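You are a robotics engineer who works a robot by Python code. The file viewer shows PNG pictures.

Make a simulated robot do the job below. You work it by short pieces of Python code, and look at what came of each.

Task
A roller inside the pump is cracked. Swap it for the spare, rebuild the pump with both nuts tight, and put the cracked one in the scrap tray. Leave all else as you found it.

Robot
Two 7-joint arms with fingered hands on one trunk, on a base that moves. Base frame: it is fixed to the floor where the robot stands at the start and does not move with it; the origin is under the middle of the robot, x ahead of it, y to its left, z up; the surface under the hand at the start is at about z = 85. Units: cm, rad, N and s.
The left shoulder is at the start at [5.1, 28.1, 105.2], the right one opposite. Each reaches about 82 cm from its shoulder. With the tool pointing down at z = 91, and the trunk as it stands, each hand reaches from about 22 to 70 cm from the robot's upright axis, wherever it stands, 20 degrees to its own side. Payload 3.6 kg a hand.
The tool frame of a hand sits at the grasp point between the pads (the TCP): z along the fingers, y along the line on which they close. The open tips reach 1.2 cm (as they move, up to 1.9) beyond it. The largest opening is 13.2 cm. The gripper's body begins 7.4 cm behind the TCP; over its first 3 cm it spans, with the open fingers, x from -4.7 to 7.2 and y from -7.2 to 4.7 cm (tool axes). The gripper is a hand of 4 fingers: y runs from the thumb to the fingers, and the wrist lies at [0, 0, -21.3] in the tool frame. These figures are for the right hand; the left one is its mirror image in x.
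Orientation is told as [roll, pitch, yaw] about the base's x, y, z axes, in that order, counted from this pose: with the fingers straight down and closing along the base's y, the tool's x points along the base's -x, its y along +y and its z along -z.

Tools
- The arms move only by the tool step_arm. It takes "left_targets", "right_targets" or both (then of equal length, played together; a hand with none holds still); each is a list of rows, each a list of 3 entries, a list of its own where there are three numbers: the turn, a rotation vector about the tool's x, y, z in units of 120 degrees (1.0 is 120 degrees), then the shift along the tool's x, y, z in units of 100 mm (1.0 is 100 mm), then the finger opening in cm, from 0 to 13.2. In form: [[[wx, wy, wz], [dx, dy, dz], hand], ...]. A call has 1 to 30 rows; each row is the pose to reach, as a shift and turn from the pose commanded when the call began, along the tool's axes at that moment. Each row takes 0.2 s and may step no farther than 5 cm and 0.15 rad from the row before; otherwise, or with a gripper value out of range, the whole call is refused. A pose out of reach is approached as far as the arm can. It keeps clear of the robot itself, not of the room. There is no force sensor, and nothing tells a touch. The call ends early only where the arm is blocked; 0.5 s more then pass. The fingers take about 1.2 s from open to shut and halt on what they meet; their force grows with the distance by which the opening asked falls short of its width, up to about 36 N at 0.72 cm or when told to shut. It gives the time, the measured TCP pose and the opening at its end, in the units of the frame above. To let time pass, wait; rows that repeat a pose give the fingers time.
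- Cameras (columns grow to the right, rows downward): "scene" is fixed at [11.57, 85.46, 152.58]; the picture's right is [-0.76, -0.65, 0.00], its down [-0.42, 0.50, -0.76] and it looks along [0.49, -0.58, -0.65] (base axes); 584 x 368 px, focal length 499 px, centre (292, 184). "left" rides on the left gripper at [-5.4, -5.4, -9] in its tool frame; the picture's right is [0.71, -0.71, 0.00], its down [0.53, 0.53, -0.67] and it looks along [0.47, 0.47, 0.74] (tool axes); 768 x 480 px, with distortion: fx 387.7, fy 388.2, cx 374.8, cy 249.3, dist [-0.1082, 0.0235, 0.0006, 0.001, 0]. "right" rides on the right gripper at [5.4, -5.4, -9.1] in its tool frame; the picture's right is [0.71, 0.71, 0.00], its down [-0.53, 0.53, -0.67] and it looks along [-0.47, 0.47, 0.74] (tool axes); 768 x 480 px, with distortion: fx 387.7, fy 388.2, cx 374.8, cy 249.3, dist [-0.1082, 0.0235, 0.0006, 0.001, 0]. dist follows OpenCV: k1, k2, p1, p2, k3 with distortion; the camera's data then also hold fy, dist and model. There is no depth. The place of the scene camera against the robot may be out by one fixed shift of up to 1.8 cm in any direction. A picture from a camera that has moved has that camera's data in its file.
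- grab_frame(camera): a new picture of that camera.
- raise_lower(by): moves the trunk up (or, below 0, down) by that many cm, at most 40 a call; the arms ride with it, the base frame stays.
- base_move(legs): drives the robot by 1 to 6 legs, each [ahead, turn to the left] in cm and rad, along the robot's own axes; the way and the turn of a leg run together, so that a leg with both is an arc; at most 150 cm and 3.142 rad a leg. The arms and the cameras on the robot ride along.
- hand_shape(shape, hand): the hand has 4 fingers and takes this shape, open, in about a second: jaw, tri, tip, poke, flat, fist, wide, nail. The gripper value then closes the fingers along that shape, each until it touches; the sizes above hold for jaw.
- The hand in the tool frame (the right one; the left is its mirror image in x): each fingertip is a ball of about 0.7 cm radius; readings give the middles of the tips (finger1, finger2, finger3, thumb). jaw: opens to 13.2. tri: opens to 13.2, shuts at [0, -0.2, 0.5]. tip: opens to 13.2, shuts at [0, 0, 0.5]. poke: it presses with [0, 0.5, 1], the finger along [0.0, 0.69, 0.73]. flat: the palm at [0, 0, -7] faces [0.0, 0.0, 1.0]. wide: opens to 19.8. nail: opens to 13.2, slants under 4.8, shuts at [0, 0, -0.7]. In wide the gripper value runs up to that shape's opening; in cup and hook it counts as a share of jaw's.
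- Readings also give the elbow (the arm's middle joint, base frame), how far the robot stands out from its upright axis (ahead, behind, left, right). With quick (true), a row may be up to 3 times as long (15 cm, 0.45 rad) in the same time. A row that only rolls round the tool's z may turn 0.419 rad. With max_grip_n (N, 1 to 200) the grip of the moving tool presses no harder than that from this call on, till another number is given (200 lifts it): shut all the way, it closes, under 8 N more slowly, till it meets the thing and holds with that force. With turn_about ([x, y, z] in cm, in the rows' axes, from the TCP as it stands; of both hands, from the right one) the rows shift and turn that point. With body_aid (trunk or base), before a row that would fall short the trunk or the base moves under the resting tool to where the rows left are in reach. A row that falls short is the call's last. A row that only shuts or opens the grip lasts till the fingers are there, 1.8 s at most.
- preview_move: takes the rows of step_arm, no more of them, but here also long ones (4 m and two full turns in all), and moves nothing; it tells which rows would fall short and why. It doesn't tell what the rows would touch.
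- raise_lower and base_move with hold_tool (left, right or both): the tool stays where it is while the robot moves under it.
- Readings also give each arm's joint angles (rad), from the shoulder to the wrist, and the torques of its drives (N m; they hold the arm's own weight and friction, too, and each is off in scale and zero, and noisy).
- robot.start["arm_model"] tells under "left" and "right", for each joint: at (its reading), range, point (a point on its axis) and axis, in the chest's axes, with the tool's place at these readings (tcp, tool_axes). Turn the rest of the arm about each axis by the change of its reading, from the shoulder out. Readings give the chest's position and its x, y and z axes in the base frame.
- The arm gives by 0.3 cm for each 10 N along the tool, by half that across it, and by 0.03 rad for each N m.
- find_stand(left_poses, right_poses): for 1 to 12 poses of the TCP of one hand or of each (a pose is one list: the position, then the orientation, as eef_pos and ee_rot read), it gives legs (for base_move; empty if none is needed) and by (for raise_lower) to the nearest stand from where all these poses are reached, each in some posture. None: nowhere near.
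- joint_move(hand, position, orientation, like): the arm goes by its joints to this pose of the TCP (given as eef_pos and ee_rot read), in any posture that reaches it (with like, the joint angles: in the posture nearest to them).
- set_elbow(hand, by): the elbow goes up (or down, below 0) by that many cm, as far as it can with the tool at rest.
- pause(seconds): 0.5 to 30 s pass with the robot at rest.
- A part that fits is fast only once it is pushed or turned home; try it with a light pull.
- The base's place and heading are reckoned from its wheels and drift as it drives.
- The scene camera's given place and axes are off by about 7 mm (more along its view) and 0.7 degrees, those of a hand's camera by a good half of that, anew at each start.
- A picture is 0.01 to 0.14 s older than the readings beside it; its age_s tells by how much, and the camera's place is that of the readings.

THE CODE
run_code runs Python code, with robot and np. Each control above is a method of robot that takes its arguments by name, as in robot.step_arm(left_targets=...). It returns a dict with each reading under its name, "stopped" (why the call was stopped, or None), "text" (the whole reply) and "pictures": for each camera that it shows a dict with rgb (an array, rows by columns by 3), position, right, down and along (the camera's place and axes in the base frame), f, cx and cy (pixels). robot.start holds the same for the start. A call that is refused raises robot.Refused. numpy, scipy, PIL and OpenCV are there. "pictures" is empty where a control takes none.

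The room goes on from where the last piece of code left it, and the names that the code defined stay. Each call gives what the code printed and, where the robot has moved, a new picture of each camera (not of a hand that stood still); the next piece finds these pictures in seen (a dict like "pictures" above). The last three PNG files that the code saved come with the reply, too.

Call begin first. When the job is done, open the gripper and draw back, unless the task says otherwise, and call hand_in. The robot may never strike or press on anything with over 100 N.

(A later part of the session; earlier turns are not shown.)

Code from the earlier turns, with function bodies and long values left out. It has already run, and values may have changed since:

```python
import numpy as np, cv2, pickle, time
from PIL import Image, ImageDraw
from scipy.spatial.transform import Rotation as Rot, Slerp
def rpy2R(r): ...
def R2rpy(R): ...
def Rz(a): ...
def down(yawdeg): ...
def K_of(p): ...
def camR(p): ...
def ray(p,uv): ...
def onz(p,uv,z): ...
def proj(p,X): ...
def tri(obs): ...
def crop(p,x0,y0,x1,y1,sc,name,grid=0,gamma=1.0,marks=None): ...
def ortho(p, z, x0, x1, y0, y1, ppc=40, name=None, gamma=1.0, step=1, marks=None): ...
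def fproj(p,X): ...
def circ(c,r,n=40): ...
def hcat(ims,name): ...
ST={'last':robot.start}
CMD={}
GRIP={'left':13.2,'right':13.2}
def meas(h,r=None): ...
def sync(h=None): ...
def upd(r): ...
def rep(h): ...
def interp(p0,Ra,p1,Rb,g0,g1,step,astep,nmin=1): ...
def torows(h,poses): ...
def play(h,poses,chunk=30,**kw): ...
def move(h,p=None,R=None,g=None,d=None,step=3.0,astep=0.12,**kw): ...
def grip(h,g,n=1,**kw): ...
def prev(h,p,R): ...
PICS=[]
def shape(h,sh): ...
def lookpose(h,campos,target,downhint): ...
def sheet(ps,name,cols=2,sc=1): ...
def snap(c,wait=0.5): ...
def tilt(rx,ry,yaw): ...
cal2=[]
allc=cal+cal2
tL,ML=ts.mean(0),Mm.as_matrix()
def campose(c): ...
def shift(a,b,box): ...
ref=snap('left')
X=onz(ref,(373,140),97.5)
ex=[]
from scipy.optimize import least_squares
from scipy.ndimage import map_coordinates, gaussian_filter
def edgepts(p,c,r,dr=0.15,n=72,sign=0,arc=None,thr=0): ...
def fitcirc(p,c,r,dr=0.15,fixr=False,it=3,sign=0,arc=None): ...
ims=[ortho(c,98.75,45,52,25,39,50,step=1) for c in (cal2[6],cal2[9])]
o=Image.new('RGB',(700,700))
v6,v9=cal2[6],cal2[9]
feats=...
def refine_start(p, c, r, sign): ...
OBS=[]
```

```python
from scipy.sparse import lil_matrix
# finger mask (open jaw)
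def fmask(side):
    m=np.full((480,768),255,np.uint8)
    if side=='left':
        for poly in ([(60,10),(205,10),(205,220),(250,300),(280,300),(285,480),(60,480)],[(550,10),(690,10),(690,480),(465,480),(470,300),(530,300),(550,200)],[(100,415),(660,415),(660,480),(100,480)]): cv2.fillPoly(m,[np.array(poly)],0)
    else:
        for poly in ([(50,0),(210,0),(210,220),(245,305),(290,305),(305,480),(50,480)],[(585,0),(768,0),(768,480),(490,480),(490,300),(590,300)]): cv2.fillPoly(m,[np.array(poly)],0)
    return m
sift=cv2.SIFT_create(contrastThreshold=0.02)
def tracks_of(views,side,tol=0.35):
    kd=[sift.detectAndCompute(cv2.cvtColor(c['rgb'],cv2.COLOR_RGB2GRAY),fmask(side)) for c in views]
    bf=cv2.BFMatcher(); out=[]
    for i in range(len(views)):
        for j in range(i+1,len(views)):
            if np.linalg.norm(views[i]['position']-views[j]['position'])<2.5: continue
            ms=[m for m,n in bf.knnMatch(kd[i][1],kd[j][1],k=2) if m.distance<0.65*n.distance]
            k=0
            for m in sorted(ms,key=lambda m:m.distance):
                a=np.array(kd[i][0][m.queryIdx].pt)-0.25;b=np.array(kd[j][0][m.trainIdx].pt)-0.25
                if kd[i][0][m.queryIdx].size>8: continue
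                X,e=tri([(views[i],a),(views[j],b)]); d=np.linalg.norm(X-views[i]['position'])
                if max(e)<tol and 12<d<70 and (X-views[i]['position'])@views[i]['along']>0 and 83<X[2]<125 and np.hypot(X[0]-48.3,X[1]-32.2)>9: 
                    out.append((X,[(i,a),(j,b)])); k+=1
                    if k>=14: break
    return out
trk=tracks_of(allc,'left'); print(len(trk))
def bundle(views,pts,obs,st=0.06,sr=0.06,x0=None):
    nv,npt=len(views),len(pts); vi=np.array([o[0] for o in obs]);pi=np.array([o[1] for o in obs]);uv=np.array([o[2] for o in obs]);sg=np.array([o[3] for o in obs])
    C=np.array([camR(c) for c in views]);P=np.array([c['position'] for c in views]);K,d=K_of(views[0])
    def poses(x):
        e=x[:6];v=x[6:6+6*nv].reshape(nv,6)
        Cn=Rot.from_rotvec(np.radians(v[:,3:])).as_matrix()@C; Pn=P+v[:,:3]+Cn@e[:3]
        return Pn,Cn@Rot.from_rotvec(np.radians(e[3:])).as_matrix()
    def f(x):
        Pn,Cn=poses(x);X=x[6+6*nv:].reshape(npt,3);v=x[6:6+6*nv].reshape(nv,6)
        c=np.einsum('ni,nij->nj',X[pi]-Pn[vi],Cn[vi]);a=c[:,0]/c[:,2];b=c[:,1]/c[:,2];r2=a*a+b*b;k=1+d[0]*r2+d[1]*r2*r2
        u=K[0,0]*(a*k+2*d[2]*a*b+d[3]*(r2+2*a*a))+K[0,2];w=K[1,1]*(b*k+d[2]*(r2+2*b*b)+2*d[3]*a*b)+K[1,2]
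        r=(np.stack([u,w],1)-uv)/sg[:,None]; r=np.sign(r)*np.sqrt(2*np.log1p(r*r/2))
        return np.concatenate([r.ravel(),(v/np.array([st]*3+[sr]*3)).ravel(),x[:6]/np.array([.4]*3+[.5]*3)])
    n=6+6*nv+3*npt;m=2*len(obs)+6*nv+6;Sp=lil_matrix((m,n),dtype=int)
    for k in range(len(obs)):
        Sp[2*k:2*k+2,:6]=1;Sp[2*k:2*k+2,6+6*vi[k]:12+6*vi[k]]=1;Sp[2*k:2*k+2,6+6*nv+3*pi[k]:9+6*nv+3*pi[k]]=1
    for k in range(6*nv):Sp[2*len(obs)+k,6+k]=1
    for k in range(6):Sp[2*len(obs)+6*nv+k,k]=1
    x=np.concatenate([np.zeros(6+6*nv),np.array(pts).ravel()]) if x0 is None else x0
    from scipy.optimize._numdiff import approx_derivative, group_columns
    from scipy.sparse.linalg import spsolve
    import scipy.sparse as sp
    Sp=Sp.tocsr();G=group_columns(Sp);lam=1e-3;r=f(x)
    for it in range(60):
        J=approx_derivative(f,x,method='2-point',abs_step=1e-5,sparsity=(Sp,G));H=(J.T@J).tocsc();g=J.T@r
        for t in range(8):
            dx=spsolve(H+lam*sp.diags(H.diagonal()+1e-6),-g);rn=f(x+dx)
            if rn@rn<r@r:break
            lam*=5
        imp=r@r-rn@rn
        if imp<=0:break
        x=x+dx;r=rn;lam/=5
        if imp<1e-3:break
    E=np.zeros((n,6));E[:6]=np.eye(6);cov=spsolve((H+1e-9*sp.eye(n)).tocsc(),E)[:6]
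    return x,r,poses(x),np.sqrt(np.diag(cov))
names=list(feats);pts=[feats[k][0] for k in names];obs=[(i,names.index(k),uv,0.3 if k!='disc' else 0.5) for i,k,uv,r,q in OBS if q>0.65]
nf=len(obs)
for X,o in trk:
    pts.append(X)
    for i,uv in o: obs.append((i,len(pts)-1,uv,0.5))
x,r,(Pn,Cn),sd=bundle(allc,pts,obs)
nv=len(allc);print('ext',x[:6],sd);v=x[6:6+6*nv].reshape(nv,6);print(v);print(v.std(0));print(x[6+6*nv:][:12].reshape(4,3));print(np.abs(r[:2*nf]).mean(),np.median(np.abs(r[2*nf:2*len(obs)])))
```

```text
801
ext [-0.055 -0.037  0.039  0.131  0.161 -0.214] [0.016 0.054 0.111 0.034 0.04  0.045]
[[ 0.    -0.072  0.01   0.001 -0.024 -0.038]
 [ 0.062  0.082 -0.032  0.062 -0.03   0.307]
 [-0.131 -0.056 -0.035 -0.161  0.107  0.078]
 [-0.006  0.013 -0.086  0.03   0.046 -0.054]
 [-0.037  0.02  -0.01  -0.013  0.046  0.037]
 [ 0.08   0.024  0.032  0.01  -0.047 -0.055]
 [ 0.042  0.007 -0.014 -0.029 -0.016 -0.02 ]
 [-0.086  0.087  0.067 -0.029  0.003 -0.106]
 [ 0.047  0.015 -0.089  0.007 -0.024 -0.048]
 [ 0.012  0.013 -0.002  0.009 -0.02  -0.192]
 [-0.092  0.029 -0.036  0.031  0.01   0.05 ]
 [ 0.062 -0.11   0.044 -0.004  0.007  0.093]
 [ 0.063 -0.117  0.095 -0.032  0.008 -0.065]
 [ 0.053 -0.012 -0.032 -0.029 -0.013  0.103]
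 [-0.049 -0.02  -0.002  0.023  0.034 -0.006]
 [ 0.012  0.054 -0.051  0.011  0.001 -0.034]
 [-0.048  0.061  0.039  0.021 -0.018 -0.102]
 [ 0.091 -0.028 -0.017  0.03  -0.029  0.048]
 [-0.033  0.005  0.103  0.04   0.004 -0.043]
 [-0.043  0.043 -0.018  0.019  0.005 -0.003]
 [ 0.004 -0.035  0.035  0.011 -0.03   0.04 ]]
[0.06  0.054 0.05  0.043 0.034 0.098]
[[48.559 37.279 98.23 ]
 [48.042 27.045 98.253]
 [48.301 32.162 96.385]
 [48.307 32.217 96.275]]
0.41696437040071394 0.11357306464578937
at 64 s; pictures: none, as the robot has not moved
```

```python
EXT={'left':x[:6].copy(),'right':np.zeros(6)}
REF={'nL':x[6+6*nv:][0:3].copy(),'nR':x[6+6*nv:][3:6].copy(),'bore':x[6+6*nv:][6:9].copy(),'disc':x[6+6*nv:][9:12].copy()}
def setpose(p,P,C):
    p['position']=np.array(P);p['right'],p['down'],p['along']=C[:,0].copy(),C[:,1].copy(),C[:,2].copy()
for c,P,C in zip(allc,Pn,Cn):
    c['raw']=(c['position'].copy(),camR(c)); setpose(c,P,C)
def snap(c,wait=0.5):
    if wait: upd(robot.pause(seconds=wait))
    r=robot.grab_frame(camera=c); p=dict(r['pictures'][c])
    if c!='scene':
        p['tool']=meas(c); p['cmd']=CMD[c]; C=camR(p); p['raw']=(np.array(p['position']),C); e=EXT[c]
        setpose(p,p['position']+C@e[:3],C@Rot.from_rotvec(np.radians(e[3:])).as_matrix())
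    PICS.append(p); p['id']=len(PICS)-1; p['cam']=c; return p
move('left',d=[0,0,6]); move('left',[45,50,112],down(0),astep=0.15); rep('left')
for cp,tg in [([27,16,104],[44,32,93]),([32,12,104],[46,32,96]),([40,8,106],[48,32,96]),([48,8,106],[48,32,96]),([48,10,102],[48,32,97])]:
    p,R=lookpose('right',np.array(cp,float),tg,[0,0,1]); print(p,np.degrees(R2rpy(R))); prev('right',p,R)
```

```text
left t 67.8 pos [44.64, 50.06, 112.14] rpy [-0.1  0.1  0. ] w 13.2 q [1.379, 1.557, -1.159, 1.517, -1.351, 1.703, -1.278] | cmd [ 45.  50. 112.]
[34.697 23.244 98.578] [ 16.583 -15.929  -4.072]
right hand would fall short: row 1 (row 1: the arm would meet the robot's body; short by 4.1 cm and 0.052 rad; no clear posture reaches the last pose from here; it does with the tool turned by [0.175, 0.157, 0.105] rad about the base axes; with body_aid the robot looks for a place from which the rows are in reach)
right fingertips at the last pose, as now bent (base frame): [[27.9, 23.8, 96.2], [34.8, 30.2, 100.1], [41.7, 22.8, 100.1], [34.9, 16.3, 96.2]]
[38.399 21.141 99.923] [ 22.146 -20.655   5.923]
every row is in reach
right fingertips at the last pose, as now bent (base frame): [[31.8, 20.6, 97.0], [36.9, 27.8, 102.1], [45.2, 21.9, 102.1], [40.2, 14.6, 97.0]]
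[ 43.445  18.336 101.264] [ 19.42  -18.391  23.392]
every row is in reach
right fingertips at the last pose, as now bent (base frame): [[37.2, 15.8, 98.6], [40.1, 24.4, 103.1], [49.8, 21.2, 103.1], [46.9, 12.4, 98.6]]
[ 48.     18.806 101.064] [ 18.597 -17.688  42.081]
every row is in reach
right fingertips at the last pose, as now bent (base frame): [[42.9, 14.3, 98.5], [42.9, 23.5, 102.8], [53.1, 23.5, 102.8], [53.1, 14.2, 98.5]]
[48.    21.489 98.979] [ 26.564 -24.094  39.232]
every row is in reach
right fingertips at the last pose, as now bent (base frame): [[42.9, 17.5, 95.7], [42.9, 25.8, 101.6], [53.1, 25.8, 101.6], [53.1, 17.4, 95.7]]
at 68 s; pictures: scene, left
```

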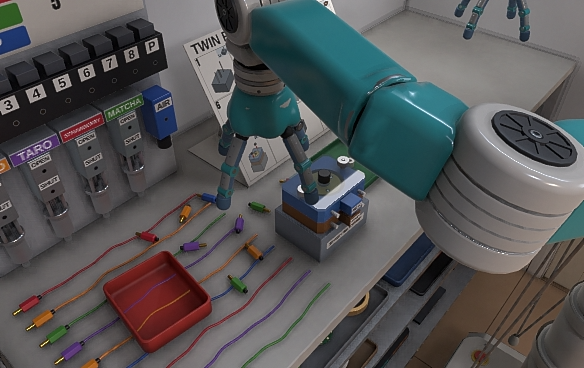

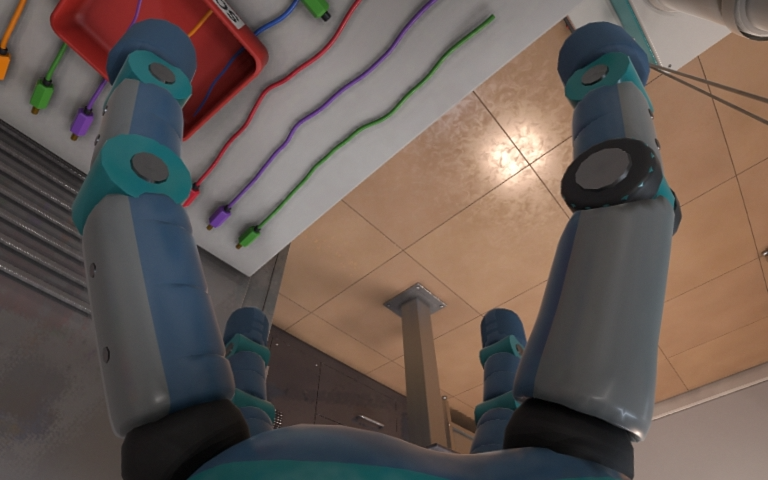

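```python
rc=[]
p,R=lookpose('right',np.array([31,12,103.]),[45,32,95],[0,0,1])
move('right',[38,10,106],R); move('right',p,R); rep('right'); rc.append(snap('right'))
crop(rc[-1]['rgb'][::-1,::-1],270,130,520,350,5,'a.png')
```

```text
right t 71.3 pos [37.16, 21.06, 99.13] rpy [ 21.5 -20.6   6.2] w 13.18 q [1.564, 0.005, -1.307, 1.47, 1.075, -1.194, 0.087] | cmd [37.4  21.14 98.92]
at 72 s; pictures: scene, right, a.png
```

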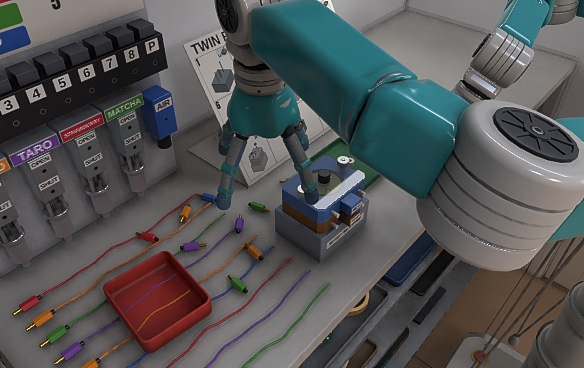

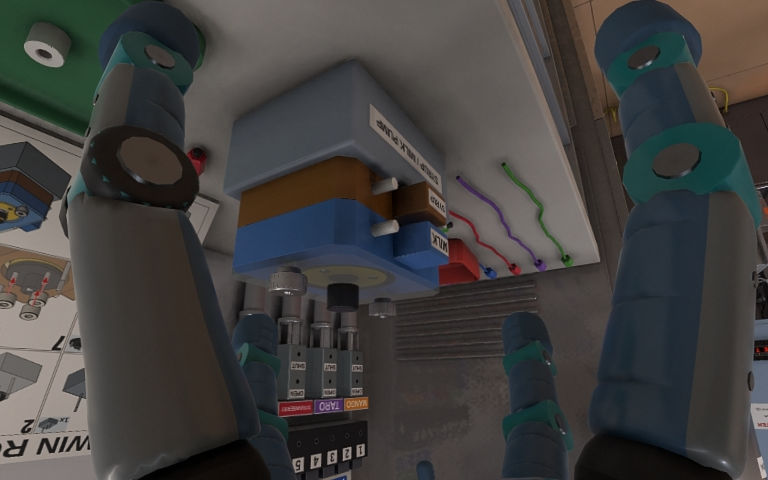

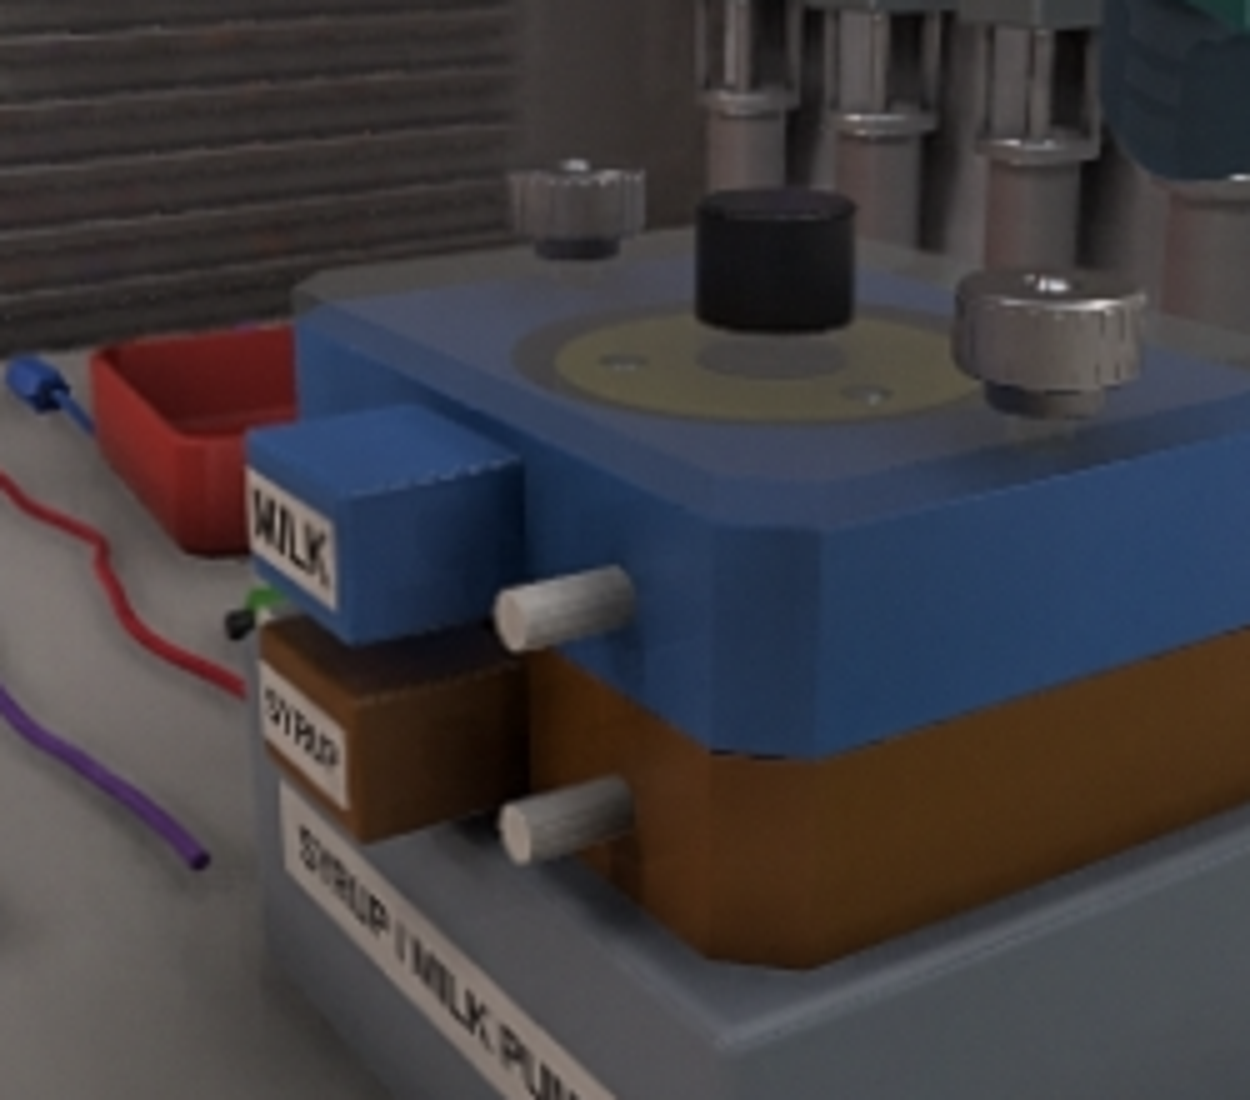

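```python
for cp,tg in [([40,8,106],[48,32,96]),([48,7,104],[48,32,96]),([54,8,106],[48,32,96]),([46,16,114],[48,32,94]),([40,18,114],[48,32,94]),([44,8,104],[54.5,14.5,86]),([48,2,102],[54.5,14.5,86])]:
    p,R=lookpose('right',np.array(cp,float),tg,[0,0,1])
    r=robot.preview_move(right_targets=torows('right',[(p,R,13.2)]))
    if 'every row' not in r['text']: print('skip',cp,r['text'][:150]); continue
    tips=np.array(eval(r['text'].split('(base frame): ')[1].split('\n')[0])); print(p,tips.round(1).tolist())
    if cp[2]==104 and cp[1]==8: move('right',[48,12,106],R)
    move('right',p,R); rc.append(snap('right'))
sheet(rc[1:5],'a.png');sheet(rc[5:],'b.png')
```

```text
[ 43.445  18.336 101.264] [[37.2, 15.7, 98.6], [40.1, 24.4, 103.1], [49.7, 21.2, 103.2], [46.9, 12.4, 98.6]]
[ 48.     18.186 100.001] [[42.8, 13.9, 97.1], [42.9, 22.7, 102.2], [53.1, 22.7, 102.2], [53.1, 13.8, 97.1]]
skip [54, 8, 106] right hand would fall short: row 1 (row 1: the arm would meet the robot's body; short by 1.8 cm and 0.122 rad; no clear posture reaches the last pose 
skip [46, 16, 114] right hand would fall short: row 1 (row 1: the arm would meet the robot's body; short by 5.4 cm and 0.489 rad; no clear posture reaches the last pose 
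skip [40, 18, 114] right hand would fall short: row 1 (row 1: the arm would meet the robot's body; short by 6.7 cm and 0.611 rad; no clear posture reaches the last pose 
skip [44, 8, 104] right hand would fall short: row 1 (row 1: the arm would meet the robot's body; short by 4.6 cm and 0.611 rad; no clear posture reaches the last pose 
skip [48, 2, 102] right hand would fall short: row 1 (row 1: the arm would meet the robot's body; short by 2.5 cm and 0.14 rad; no clear posture reaches the last pose f
Traceback (most recent call last):
  File "code18", line 9, in <module>
    sheet(rc[1:5],'a.png');sheet(rc[5:],'b.png')
                           ~~~~~^^^^^^^^^^^^^^^^
  File "code9", line 7, in sheet
    w,h=ims[0].size; rows=-(-len(ims)//cols); o=Image.new('RGB',(w*cols,h*rows))
        ~~~^^^
IndexError: list index out of range
at 75 s; pictures: scene, right, a.png
```

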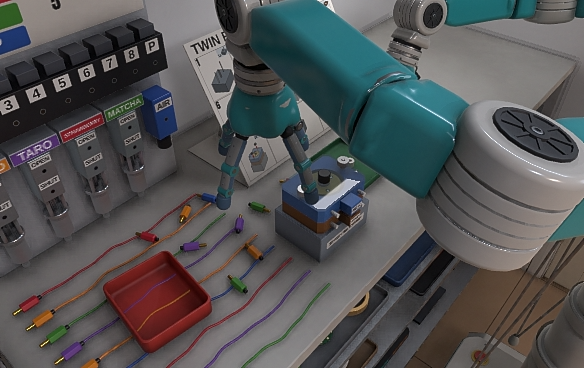

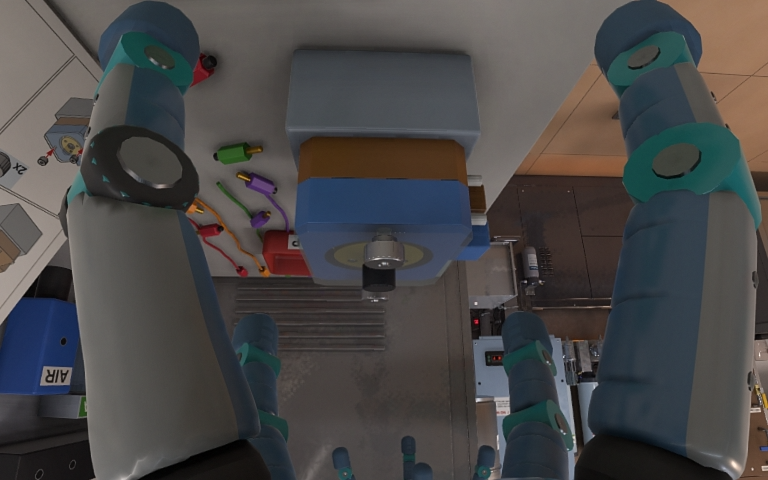

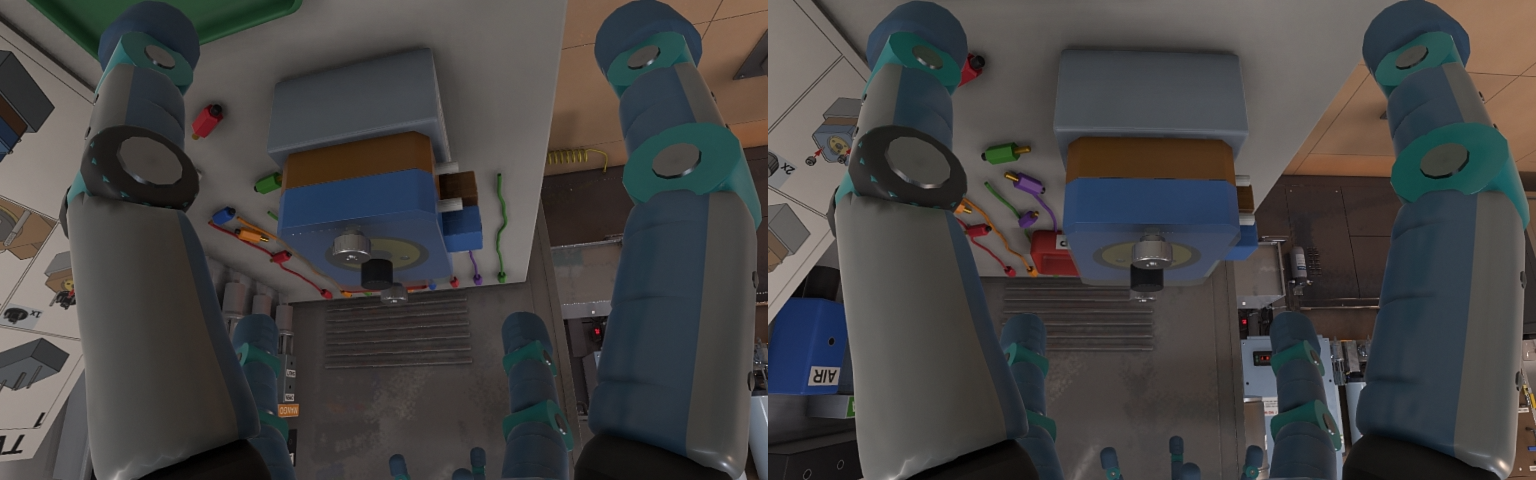

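```python
PC=np.array([48.30,32.16,0]); PY=-2.89
def pf(a,b,z): return PC+Rz(np.radians(PY))@np.array([a,b,0])+[0,0,z]
def topf(X): return Rz(np.radians(-PY))@(np.array(X)-PC)
def plane_view(p,O,U,V,u0,u1,v0,v1,ppc=60,step=1,gamma=1.0,name=None):
    us=np.arange(u0,u1,1/ppc);vs=np.arange(v1,v0,-1/ppc);Vg,Ug=np.meshgrid(vs,us,indexing='ij')
    P=np.array(O)+np.outer(Ug.ravel(),U)+np.outer(Vg.ravel(),V)
    uv=fproj(p,P).reshape(len(vs),len(us),2).astype(np.float32)
    a=cv2.remap(np.asarray(p['rgb']).astype(np.uint8),uv[...,0],uv[...,1],cv2.INTER_CUBIC)
    if gamma!=1:a=(255*(a/255.)**gamma).astype(np.uint8)
    im=Image.fromarray(a);d=ImageDraw.Draw(im)
    if step:
      for u in np.arange(np.ceil(u0/step)*step,u1,step):
        d.text(((u-u0)*ppc-5,2),'%g'%round(u,2),fill=(255,255,0))
        for v in np.arange(np.ceil(v0/step)*step,v1,step): d.ellipse([(u-u0)*ppc-1,(v1-v)*ppc-1,(u-u0)*ppc+1,(v1-v)*ppc+1],fill=(255,255,0))
      for v in np.arange(np.ceil(v0/step)*step,v1,step): d.text((2,(v1-v)*ppc-5),'%g'%round(v,2),fill=(255,255,0))
    if name: im.save(name)
    return im
EA=Rz(np.radians(PY))@[1,0,0];EB=Rz(np.radians(PY))@[0,1,0];EZ=np.array([0,0,1.])
plane_view(cal2[6],pf(0,0,96.39),-EB,EA,-8,8,-8,6,70,name='a.png')
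hcat([plane_view(rc[2],pf(0,-6.2,0),EA,EZ,-8,7,84,100,50,gamma=0.7),plane_view(rc[2],pf(0,-5.12,0),EA,EZ,-3,3,95,100,120,step=0.5,gamma=0.7)],'b.png')
```

```text
at 75 s; pictures: a.png, b.png
```

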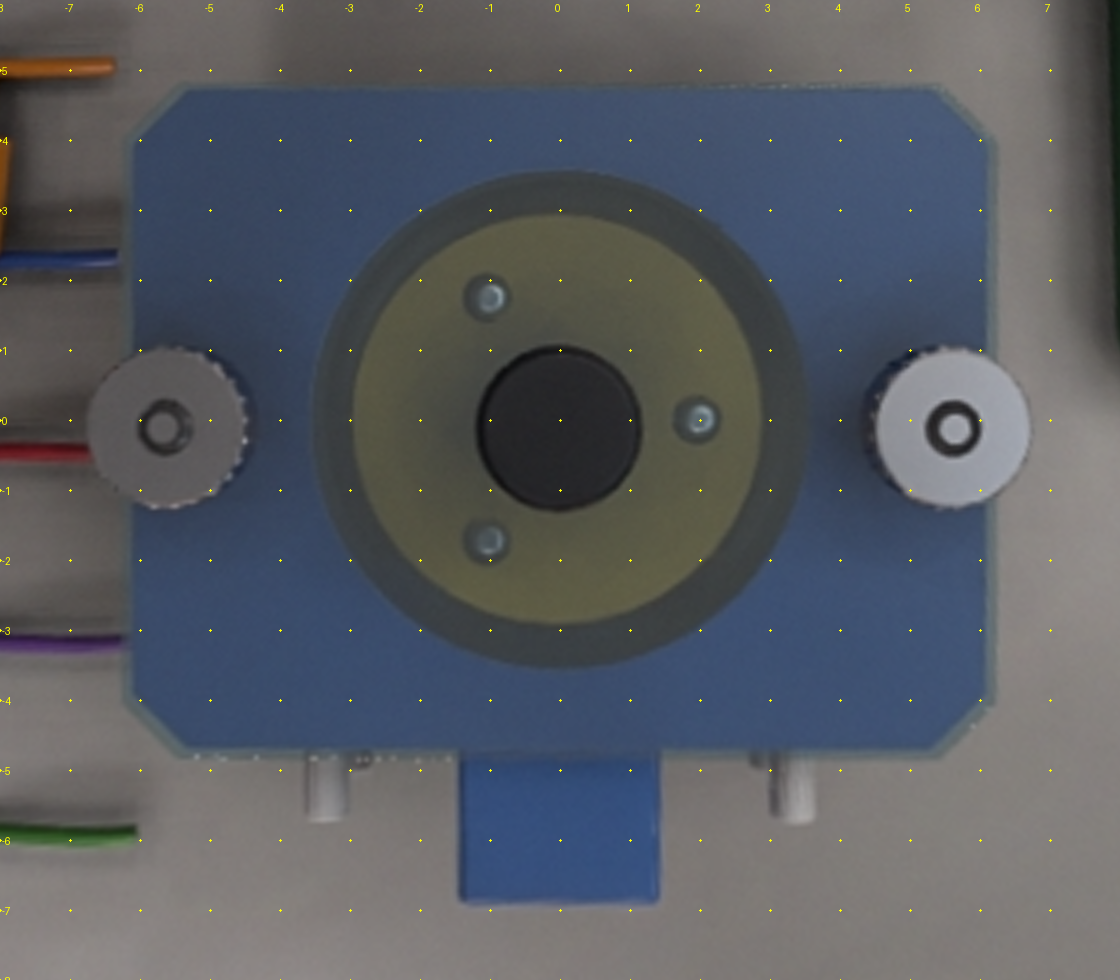

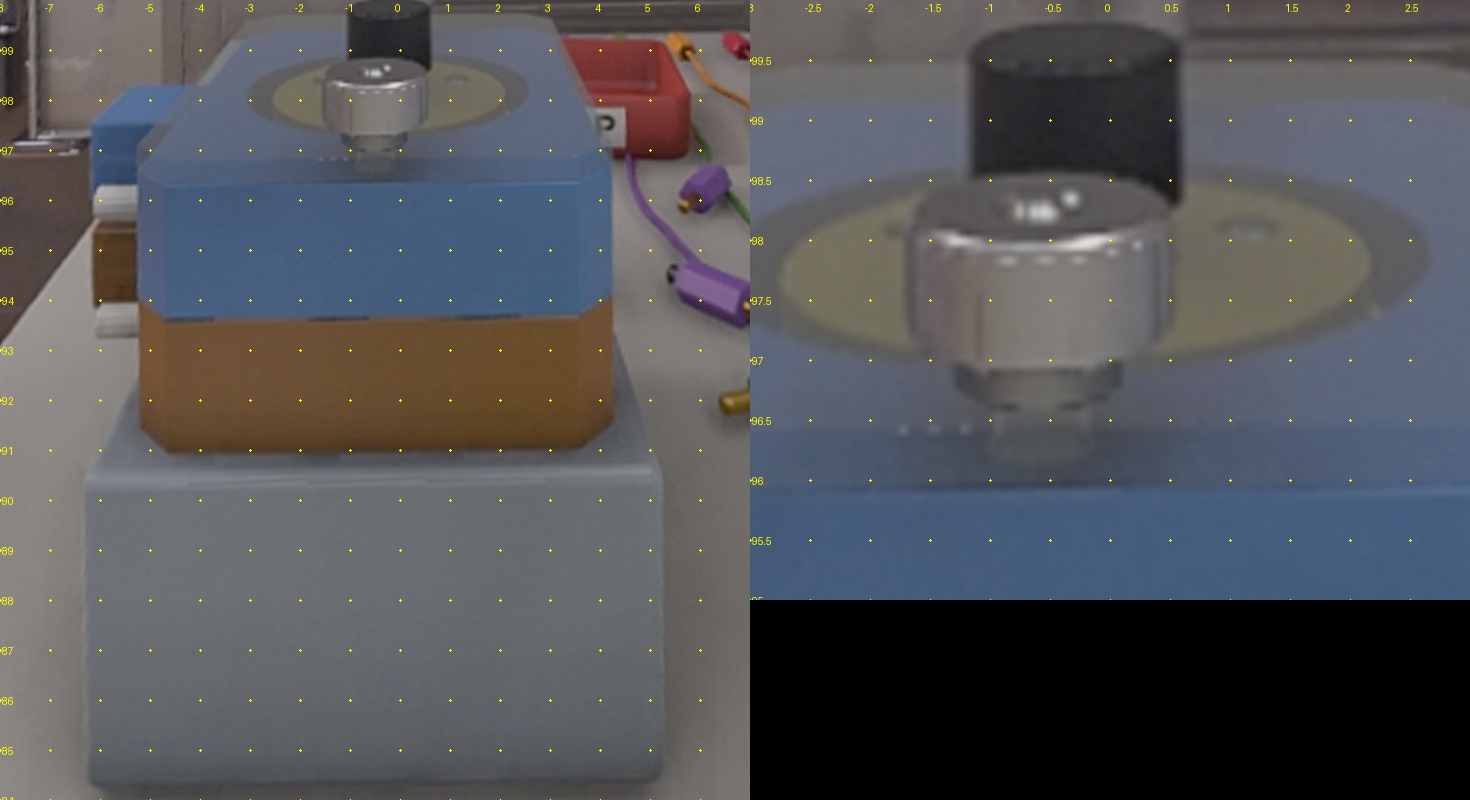

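```python
p,R=lookpose('right',np.array([36,6,104.]),[48,32,96],[0,0,1]); move('right',p,R)
fv=[]
for g in (11,9.4,8,6,4.5,3.2,2.0,1.2,0):
    r=grip('left',g); print(g,r['left_width'],r['left_fingertips'],r['time'])
    if g in (6,3.2,2.0,1.2): fv.append(snap('left',0))
sheet(fv,'a.png')
```

```text
11 10.1 [[-5.22, 0.03, 0.69], [-0.03, 5.24, 0.66], [5.24, 0.03, 0.68], [0.02, -5.56, 0.65]] 77.5
9.4 7.85 [[-4.02, 0.02, 0.49], [-0.04, 4.02, 0.46], [4.0, 0.01, 0.48], [-0.01, -4.64, 0.45]] 78.4
8 8.05 [[-4.67, 0.01, 0.53], [0.0, 4.7, 0.52], [4.73, -0.01, 0.57], [0.0, -4.75, 0.55]] 79.0
6 5.95 [[-3.67, -0.06, 0.49], [0.07, 3.56, 0.5], [3.67, 0.08, 0.46], [0.01, -3.55, 0.55]] 80.3
4.5 4.49 [[-2.82, 0.02, 0.45], [-0.01, 2.8, 0.53], [2.87, 0.05, 0.5], [0.0, -2.83, 0.48]] 81.4
3.2 3.06 [[-1.78, -0.01, 0.48], [-0.03, 1.76, 0.39], [1.8, -0.1, 0.43], [-0.01, -1.92, 0.43]] 82.5
2.0 1.9 [[-0.65, 0.02, -0.03], [-0.02, 0.77, -0.04], [0.73, -0.11, -0.01], [-0.04, -0.83, 0.06]] 83.4
1.2 1.21 [[-1.02, 0.03, 0.38], [0.02, 1.15, 0.47], [1.03, -0.01, 0.38], [0.0, -1.15, 0.58]] 84.5
0 0.0 [[-0.49, -0.06, 0.48], [0.07, 0.63, 0.6], [0.53, 0.02, 0.49], [-0.04, -0.45, 0.51]] 85.6
at 86 s; pictures: scene, right, left, a.png
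```

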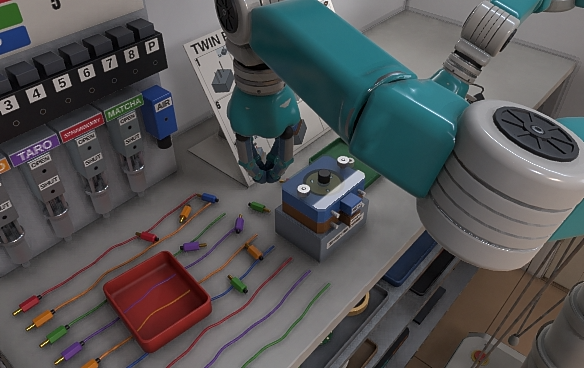

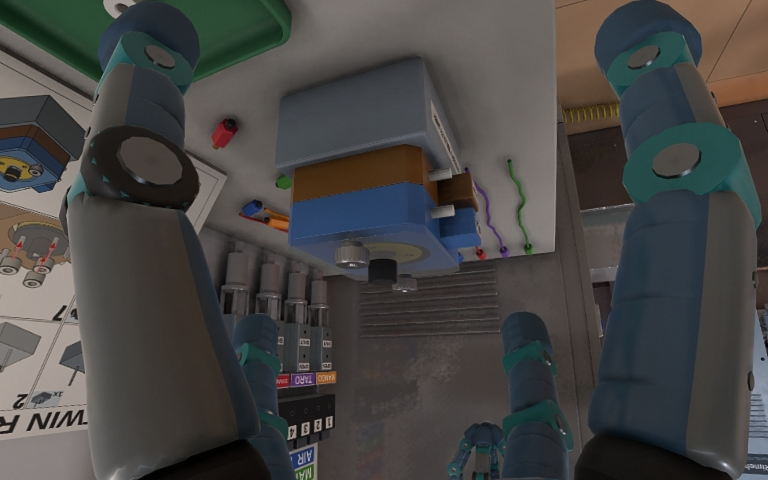

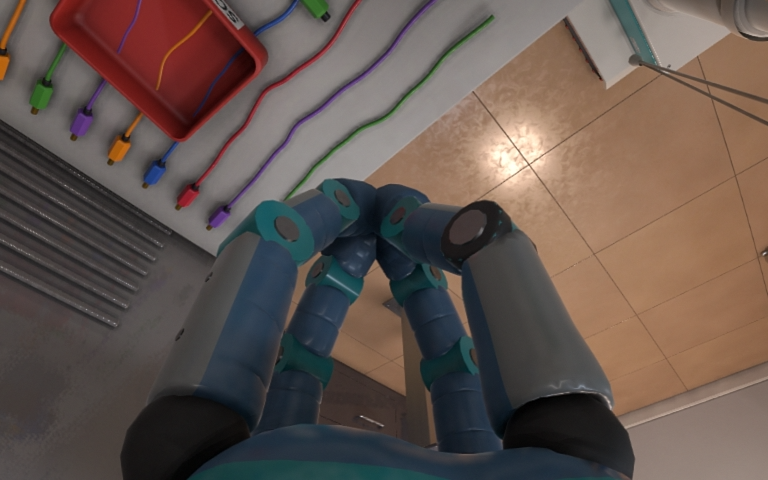

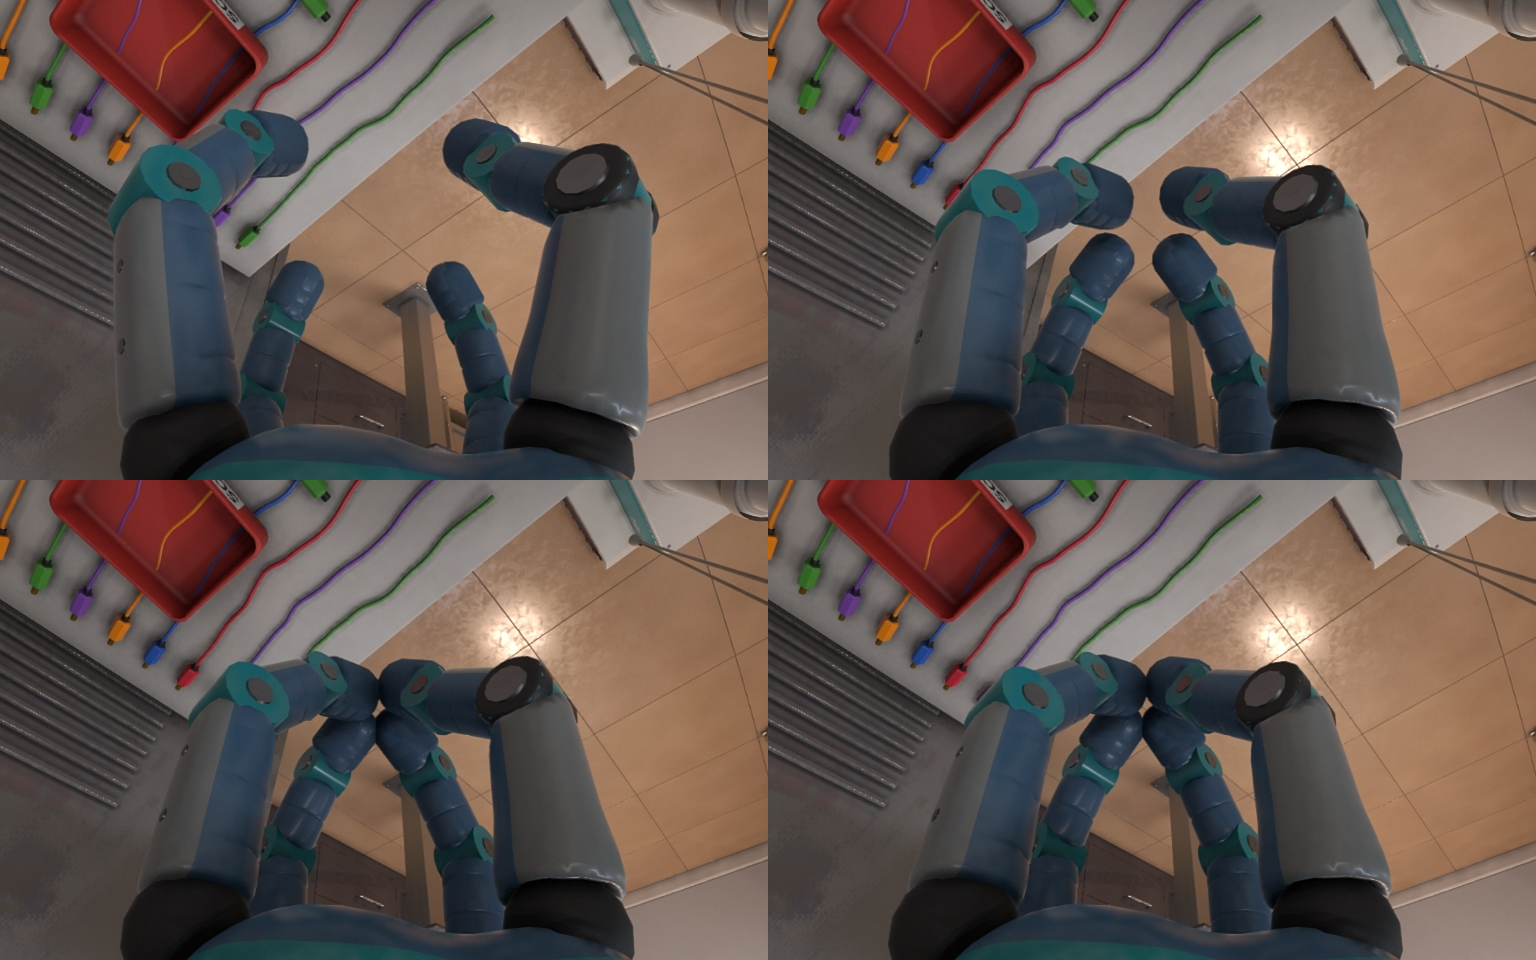

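```python
def tips(h='left'): return np.array(ST['last'][h+'_fingertips'])
for g in (2.0,3.2,4.5,3.2,2.4,7,9.4,8):
    r=grip('left',g); print(g,r['left_width'],np.hypot(*tips()[:,:2].T).round(2),tips()[:,2],r['time'])
    for k in range(2):
        r=upd(robot.pause(seconds=0.8)); print('   ',r['left_width'],np.hypot(*tips()[:,:2].T).round(2),tips()[:,2])
```

```text
2.0 1.9 [1.53 1.61 1.54 1.66] [0.51 0.52 0.5  0.48] 86.5
    1.98 [1.53 1.68 1.54 1.66] [0.51 0.51 0.5  0.48]
    1.98 [1.53 1.68 1.54 1.66] [0.51 0.51 0.5  0.48]
3.2 3.1 [2.26 2.22 2.26 2.26] [0.46 0.52 0.52 0.49] 88.7
    3.12 [2.26 2.28 2.26 2.26] [0.46 0.5  0.52 0.49]
    3.12 [2.26 2.28 2.26 2.26] [0.46 0.5  0.52 0.49]
4.5 4.47 [2.92 2.89 2.86 3.  ] [0.53 0.62 0.54 0.52] 91.1
    4.47 [2.92 2.89 2.86 3.  ] [0.53 0.62 0.54 0.52]
    4.47 [2.92 2.89 2.86 3.  ] [0.53 0.62 0.54 0.52]
3.2 3.0 [2.12 2.01 2.06 2.04] [0.48 0.51 0.52 0.45] 93.8
    3.21 [2.28 2.2  2.36 2.27] [0.45 0.5  0.51 0.49]
    3.21 [2.28 2.2  2.36 2.27] [0.45 0.5  0.51 0.49]
2.4 2.46 [1.56 1.46 1.56 1.71] [0.37 0.4  0.29 0.4 ] 96.2
    2.46 [1.73 1.9  1.73 1.88] [0.54 0.52 0.53 0.41]
    2.47 [1.73 1.9  1.73 1.88] [0.54 0.52 0.53 0.41]
7 6.92 [4.06 4.13 4.08 4.06] [0.52 0.54 0.45 0.48] 98.8
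    6.93 [4.24 4.2  4.23 4.06] [0.44 0.45 0.47 0.48]
    6.93 [4.24 4.2  4.23 4.06] [0.44 0.45 0.47 0.48]
9.4 9.12 [5.28 5.34 5.29 5.33] [0.48 0.48 0.46 0.47] 101.2
    9.13 [5.28 5.34 5.29 5.33] [0.48 0.48 0.46 0.47]
    9.13 [5.28 5.34 5.29 5.33] [0.48 0.48 0.46 0.47]
8 7.96 [4.55 4.62 4.63 4.69] [0.49 0.53 0.58 0.55] 104.0
    7.98 [4.55 4.62 4.63 4.69] [0.49 0.53 0.58 0.55]
    7.98 [4.55 4.62 4.63 4.69] [0.49 0.53 0.58 0.55]
at 106 s; pictures: scene, left
```

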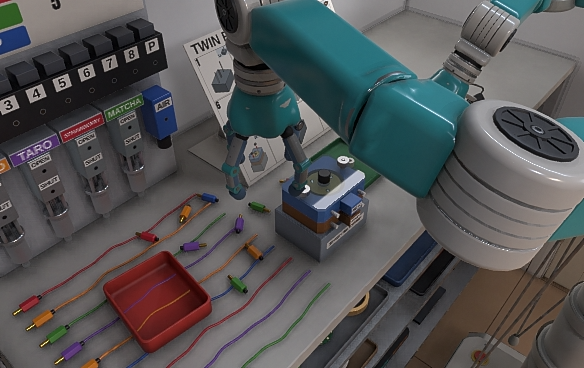

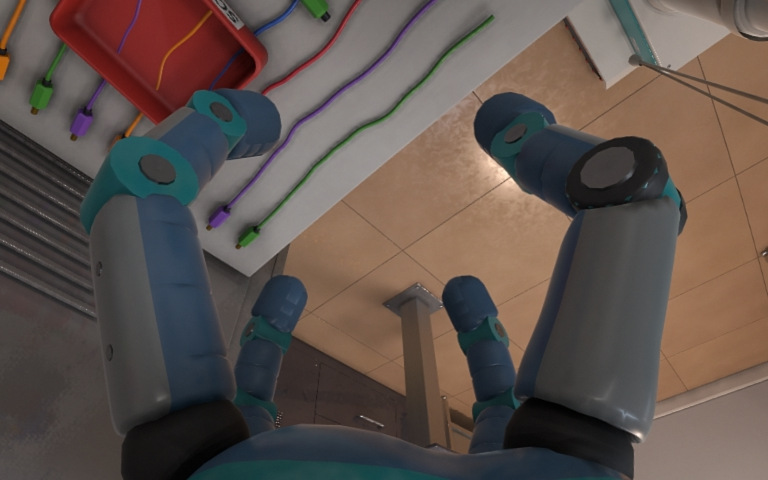

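```python
def toolof(c):
    P,C=c['raw']; R=C@ML.T; return P-R@tL,R
def est(h='left'):
    c=snap(h); p1,R1=toolof(c); p2,R2=c['tool']
    return (p1+p2)/2, Rot.from_matrix([R1,R2]).mean().as_matrix(), c
def setgrip(h,g,**kw):
    grip(h,g,**kw); return upd(robot.pause(seconds=0.9))
def seehole(c,X,r=0.35,sg=1):
    c0=refine_start(c,X,r,sg); f=fitcirc(c,c0,r,0.08,sign=sg); return f
setgrip('left',3.8)
NR=REF['nR'].copy();NL=REF['nL'].copy()
move('left',[NR[0],NR[1],108],down(-110),astep=0.15); move('left',[NR[0]+0.15,NR[1],100.5],step=1.5)
p,R,c=est(); f=seehole(c,NR); print(p,np.degrees(R2rpy(R)),f,'rel',f[0]-toolof(c)[0]); rep('left')
```

```text
[ 48.049  26.969 100.748] [  -0.194    0.087 -109.944] (array([47.999, 26.86 , 98.253]), np.float64(0.3524266611239588), 0.9444444444444444) rel [-0.01  -0.038 -2.473]
left t 113.4 pos [48.09, 27.04, 100.77] rpy [  -0.2    0.1 -110. ] w 3.83 q [1.33, 1.066, -1.197, 1.714, -1.543, 1.553, -2.569] | cmd [ 48.19  27.04 100.5 ]
at 113 s; pictures: scene, left
```

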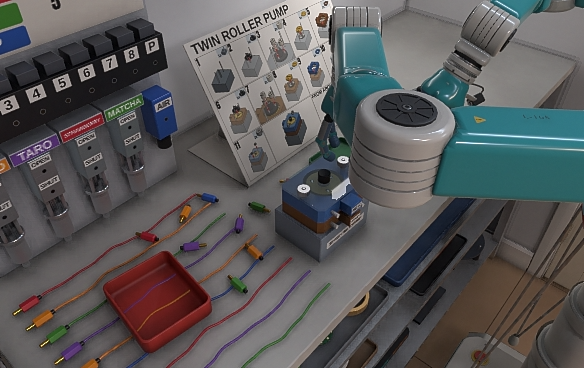

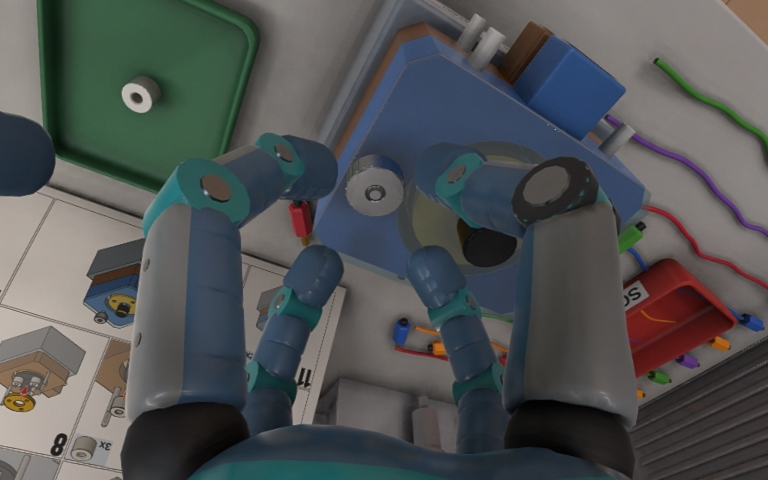

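```python
p,R=lookpose('right',np.array([37,3,102.]),[48,29,97],[0,0,1]); move('right',p,R); rep('right'); print(tips('right')@CMD['right'][1].T+CMD['right'][0])
move('left',d=[0,0,-2.4],step=0.8)
p,R,c=est(); f=seehole(c,NR); print(p,np.degrees(R2rpy(R)),f,'rel',f[0]-toolof(c)[0]); rep('left')
def side(X,name='a.png',w=6,h=(-3,4),ppc=100,c=None,gamma=0.7,step=0.5):
    c=c or snap('right',0); d=np.array(X)-c['position']; d[2]=0; d/=np.linalg.norm(d); U=np.cross(d,EZ)
    return plane_view(c,[X[0],X[1],0],U,EZ,-w,w,X[2]+h[0],X[2]+h[1],ppc,step=step,gamma=gamma,name=name),c
_,c0=side(NR)
```

```text
right t 114.0 pos [41.49, 13.64, 99.68] rpy [ 28.6 -25.8  15.3] w 13.19 q [1.419, 0.335, -1.285, 1.712, 1.084, -0.993, -0.218] | cmd [41.53 13.7  99.54]
[[ 35.433  12.308  96.077]
 [ 38.542  19.621 102.215]
 [ 47.86   15.712 102.302]
 [ 44.829   8.294  95.859]]
[48.088 26.997 98.193] [  -0.165    0.118 -109.811] (array([47.912, 26.864, 98.253]), np.float64(0.3525298162185162), 0.9305555555555556) rel [-0.195 -0.159  0.086]
left t 115.6 pos [48.07, 26.97, 98.22] rpy [  -0.1    0.1 -109.8] w 3.83 q [1.293, 1.052, -1.215, 1.709, -1.58, 1.515, -2.571] | cmd [48.19 27.04 98.1 ]
at 116 s; pictures: scene, right, left, a.png
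```

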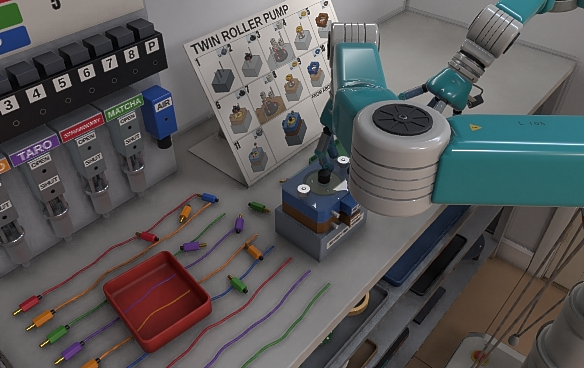

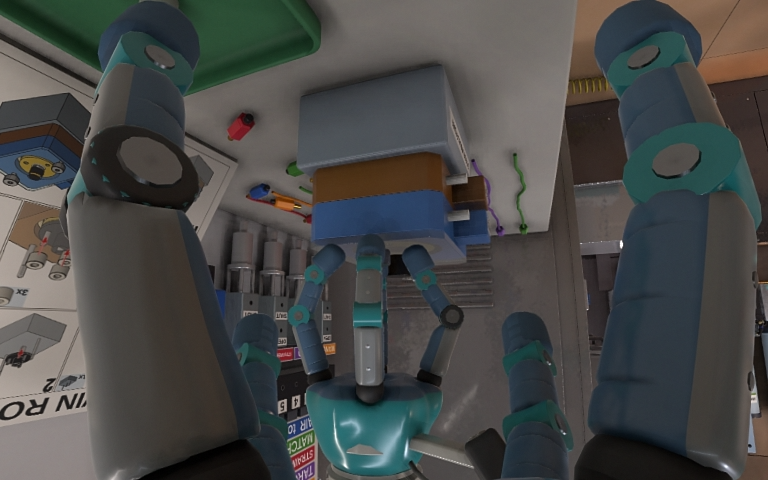

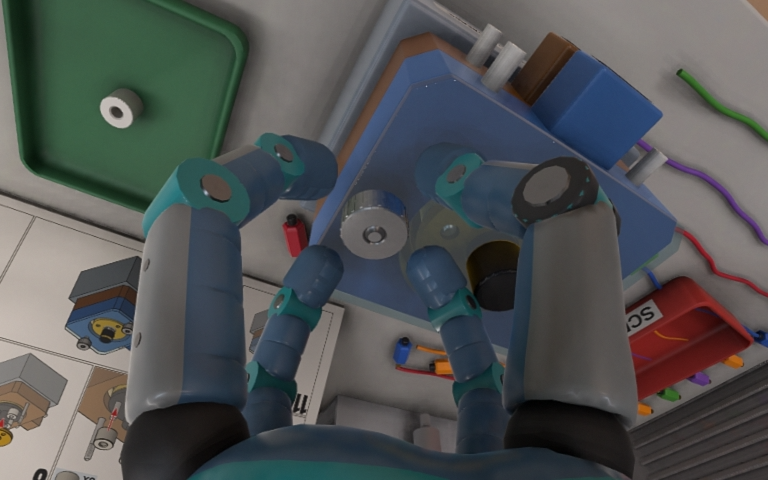

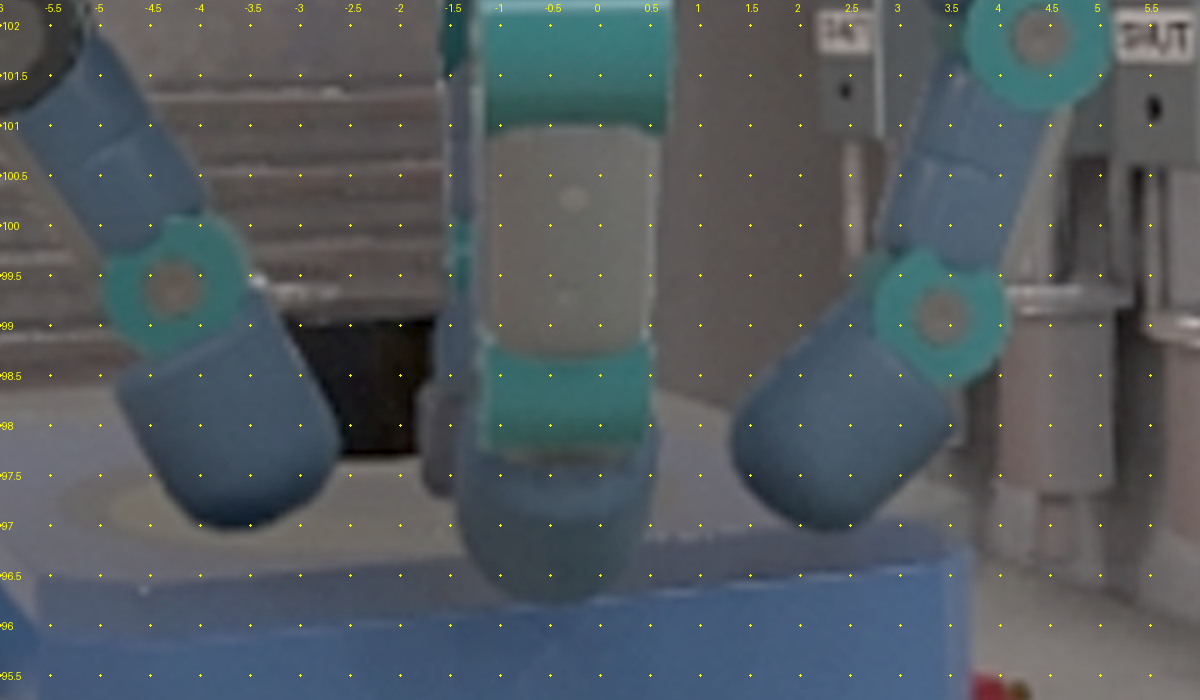

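```python
def tq(h='left'): return np.array(ST['last'][h+'_joint torques'])
def yawof(h='left'): return np.degrees(R2rpy(CMD[h][1])[2])
YAW={'left':-110.}
def spin(h,deg,dz=0,astep=0.2,g=None,**kw):
    p0,Ra=CMD[h]; n=max(1,int(np.ceil(abs(np.radians(deg))/astep))); g=GRIP[h] if g is None else g
    return play(h,[(p0+np.array([0,0,dz*i/n]),Rz(np.radians(deg*i/n))@Ra,g) for i in range(1,n+1)],**kw)
move('left',d=[-0.03,0.03,0.1])
r=grip('left',0,max_grip_n=30); r=upd(robot.pause(seconds=0.6)); print(r['left_width'],tips(),tq())
for k in range(5):
    spin('left',10,astep=0.1); print(ST['last']['left_width'],np.degrees(ST['last']['left_ee_rot']).round(1),round(yawof(),1),ST['last']['left_eef_pos'],tq())
print(tips()); side(NR)
```

```text
1.4 [[-1.44  0.05  0.54]
 [ 0.    1.33  0.47]
 [ 1.17  0.07  0.52]
 [-0.02 -1.36  0.47]] [13.84  4.77  6.41  0.07  0.11  0.03  0.06]
1.4 [  0.1   0.1 -99.7] -100.0 [47.94, 26.96, 98.38] [15.25  4.4   7.07 -0.04  0.04 -0.25  0.05]
1.45 [ -0.1   0.1 -89.8] -90.0 [47.93, 26.97, 98.38] [15.23  6.66  7.29 -1.07 -0.34  0.15  0.05]
1.46 [ -0.1   0.  -79.9] -80.0 [47.9, 26.97, 98.36] [14.64  6.23  7.67 -1.1  -0.47  0.11  0.15]
1.46 [  0.2   0.1 -69.9] -70.0 [47.89, 26.96, 98.37] [15.27  6.79  7.42 -0.95 -0.53  0.09  0.09]
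1.46 [ -0.2  -0.1 -59.9] -60.0 [47.89, 26.96, 98.37] [15.02  6.9   7.51 -1.4  -0.93  0.14  0.12]
[[-1.44  0.05  0.54]
 [ 0.    1.33  0.47]
 [ 1.17  0.07  0.52]
 [-0.02 -1.36  0.47]]
at 122 s; pictures: scene, left, a.png
```

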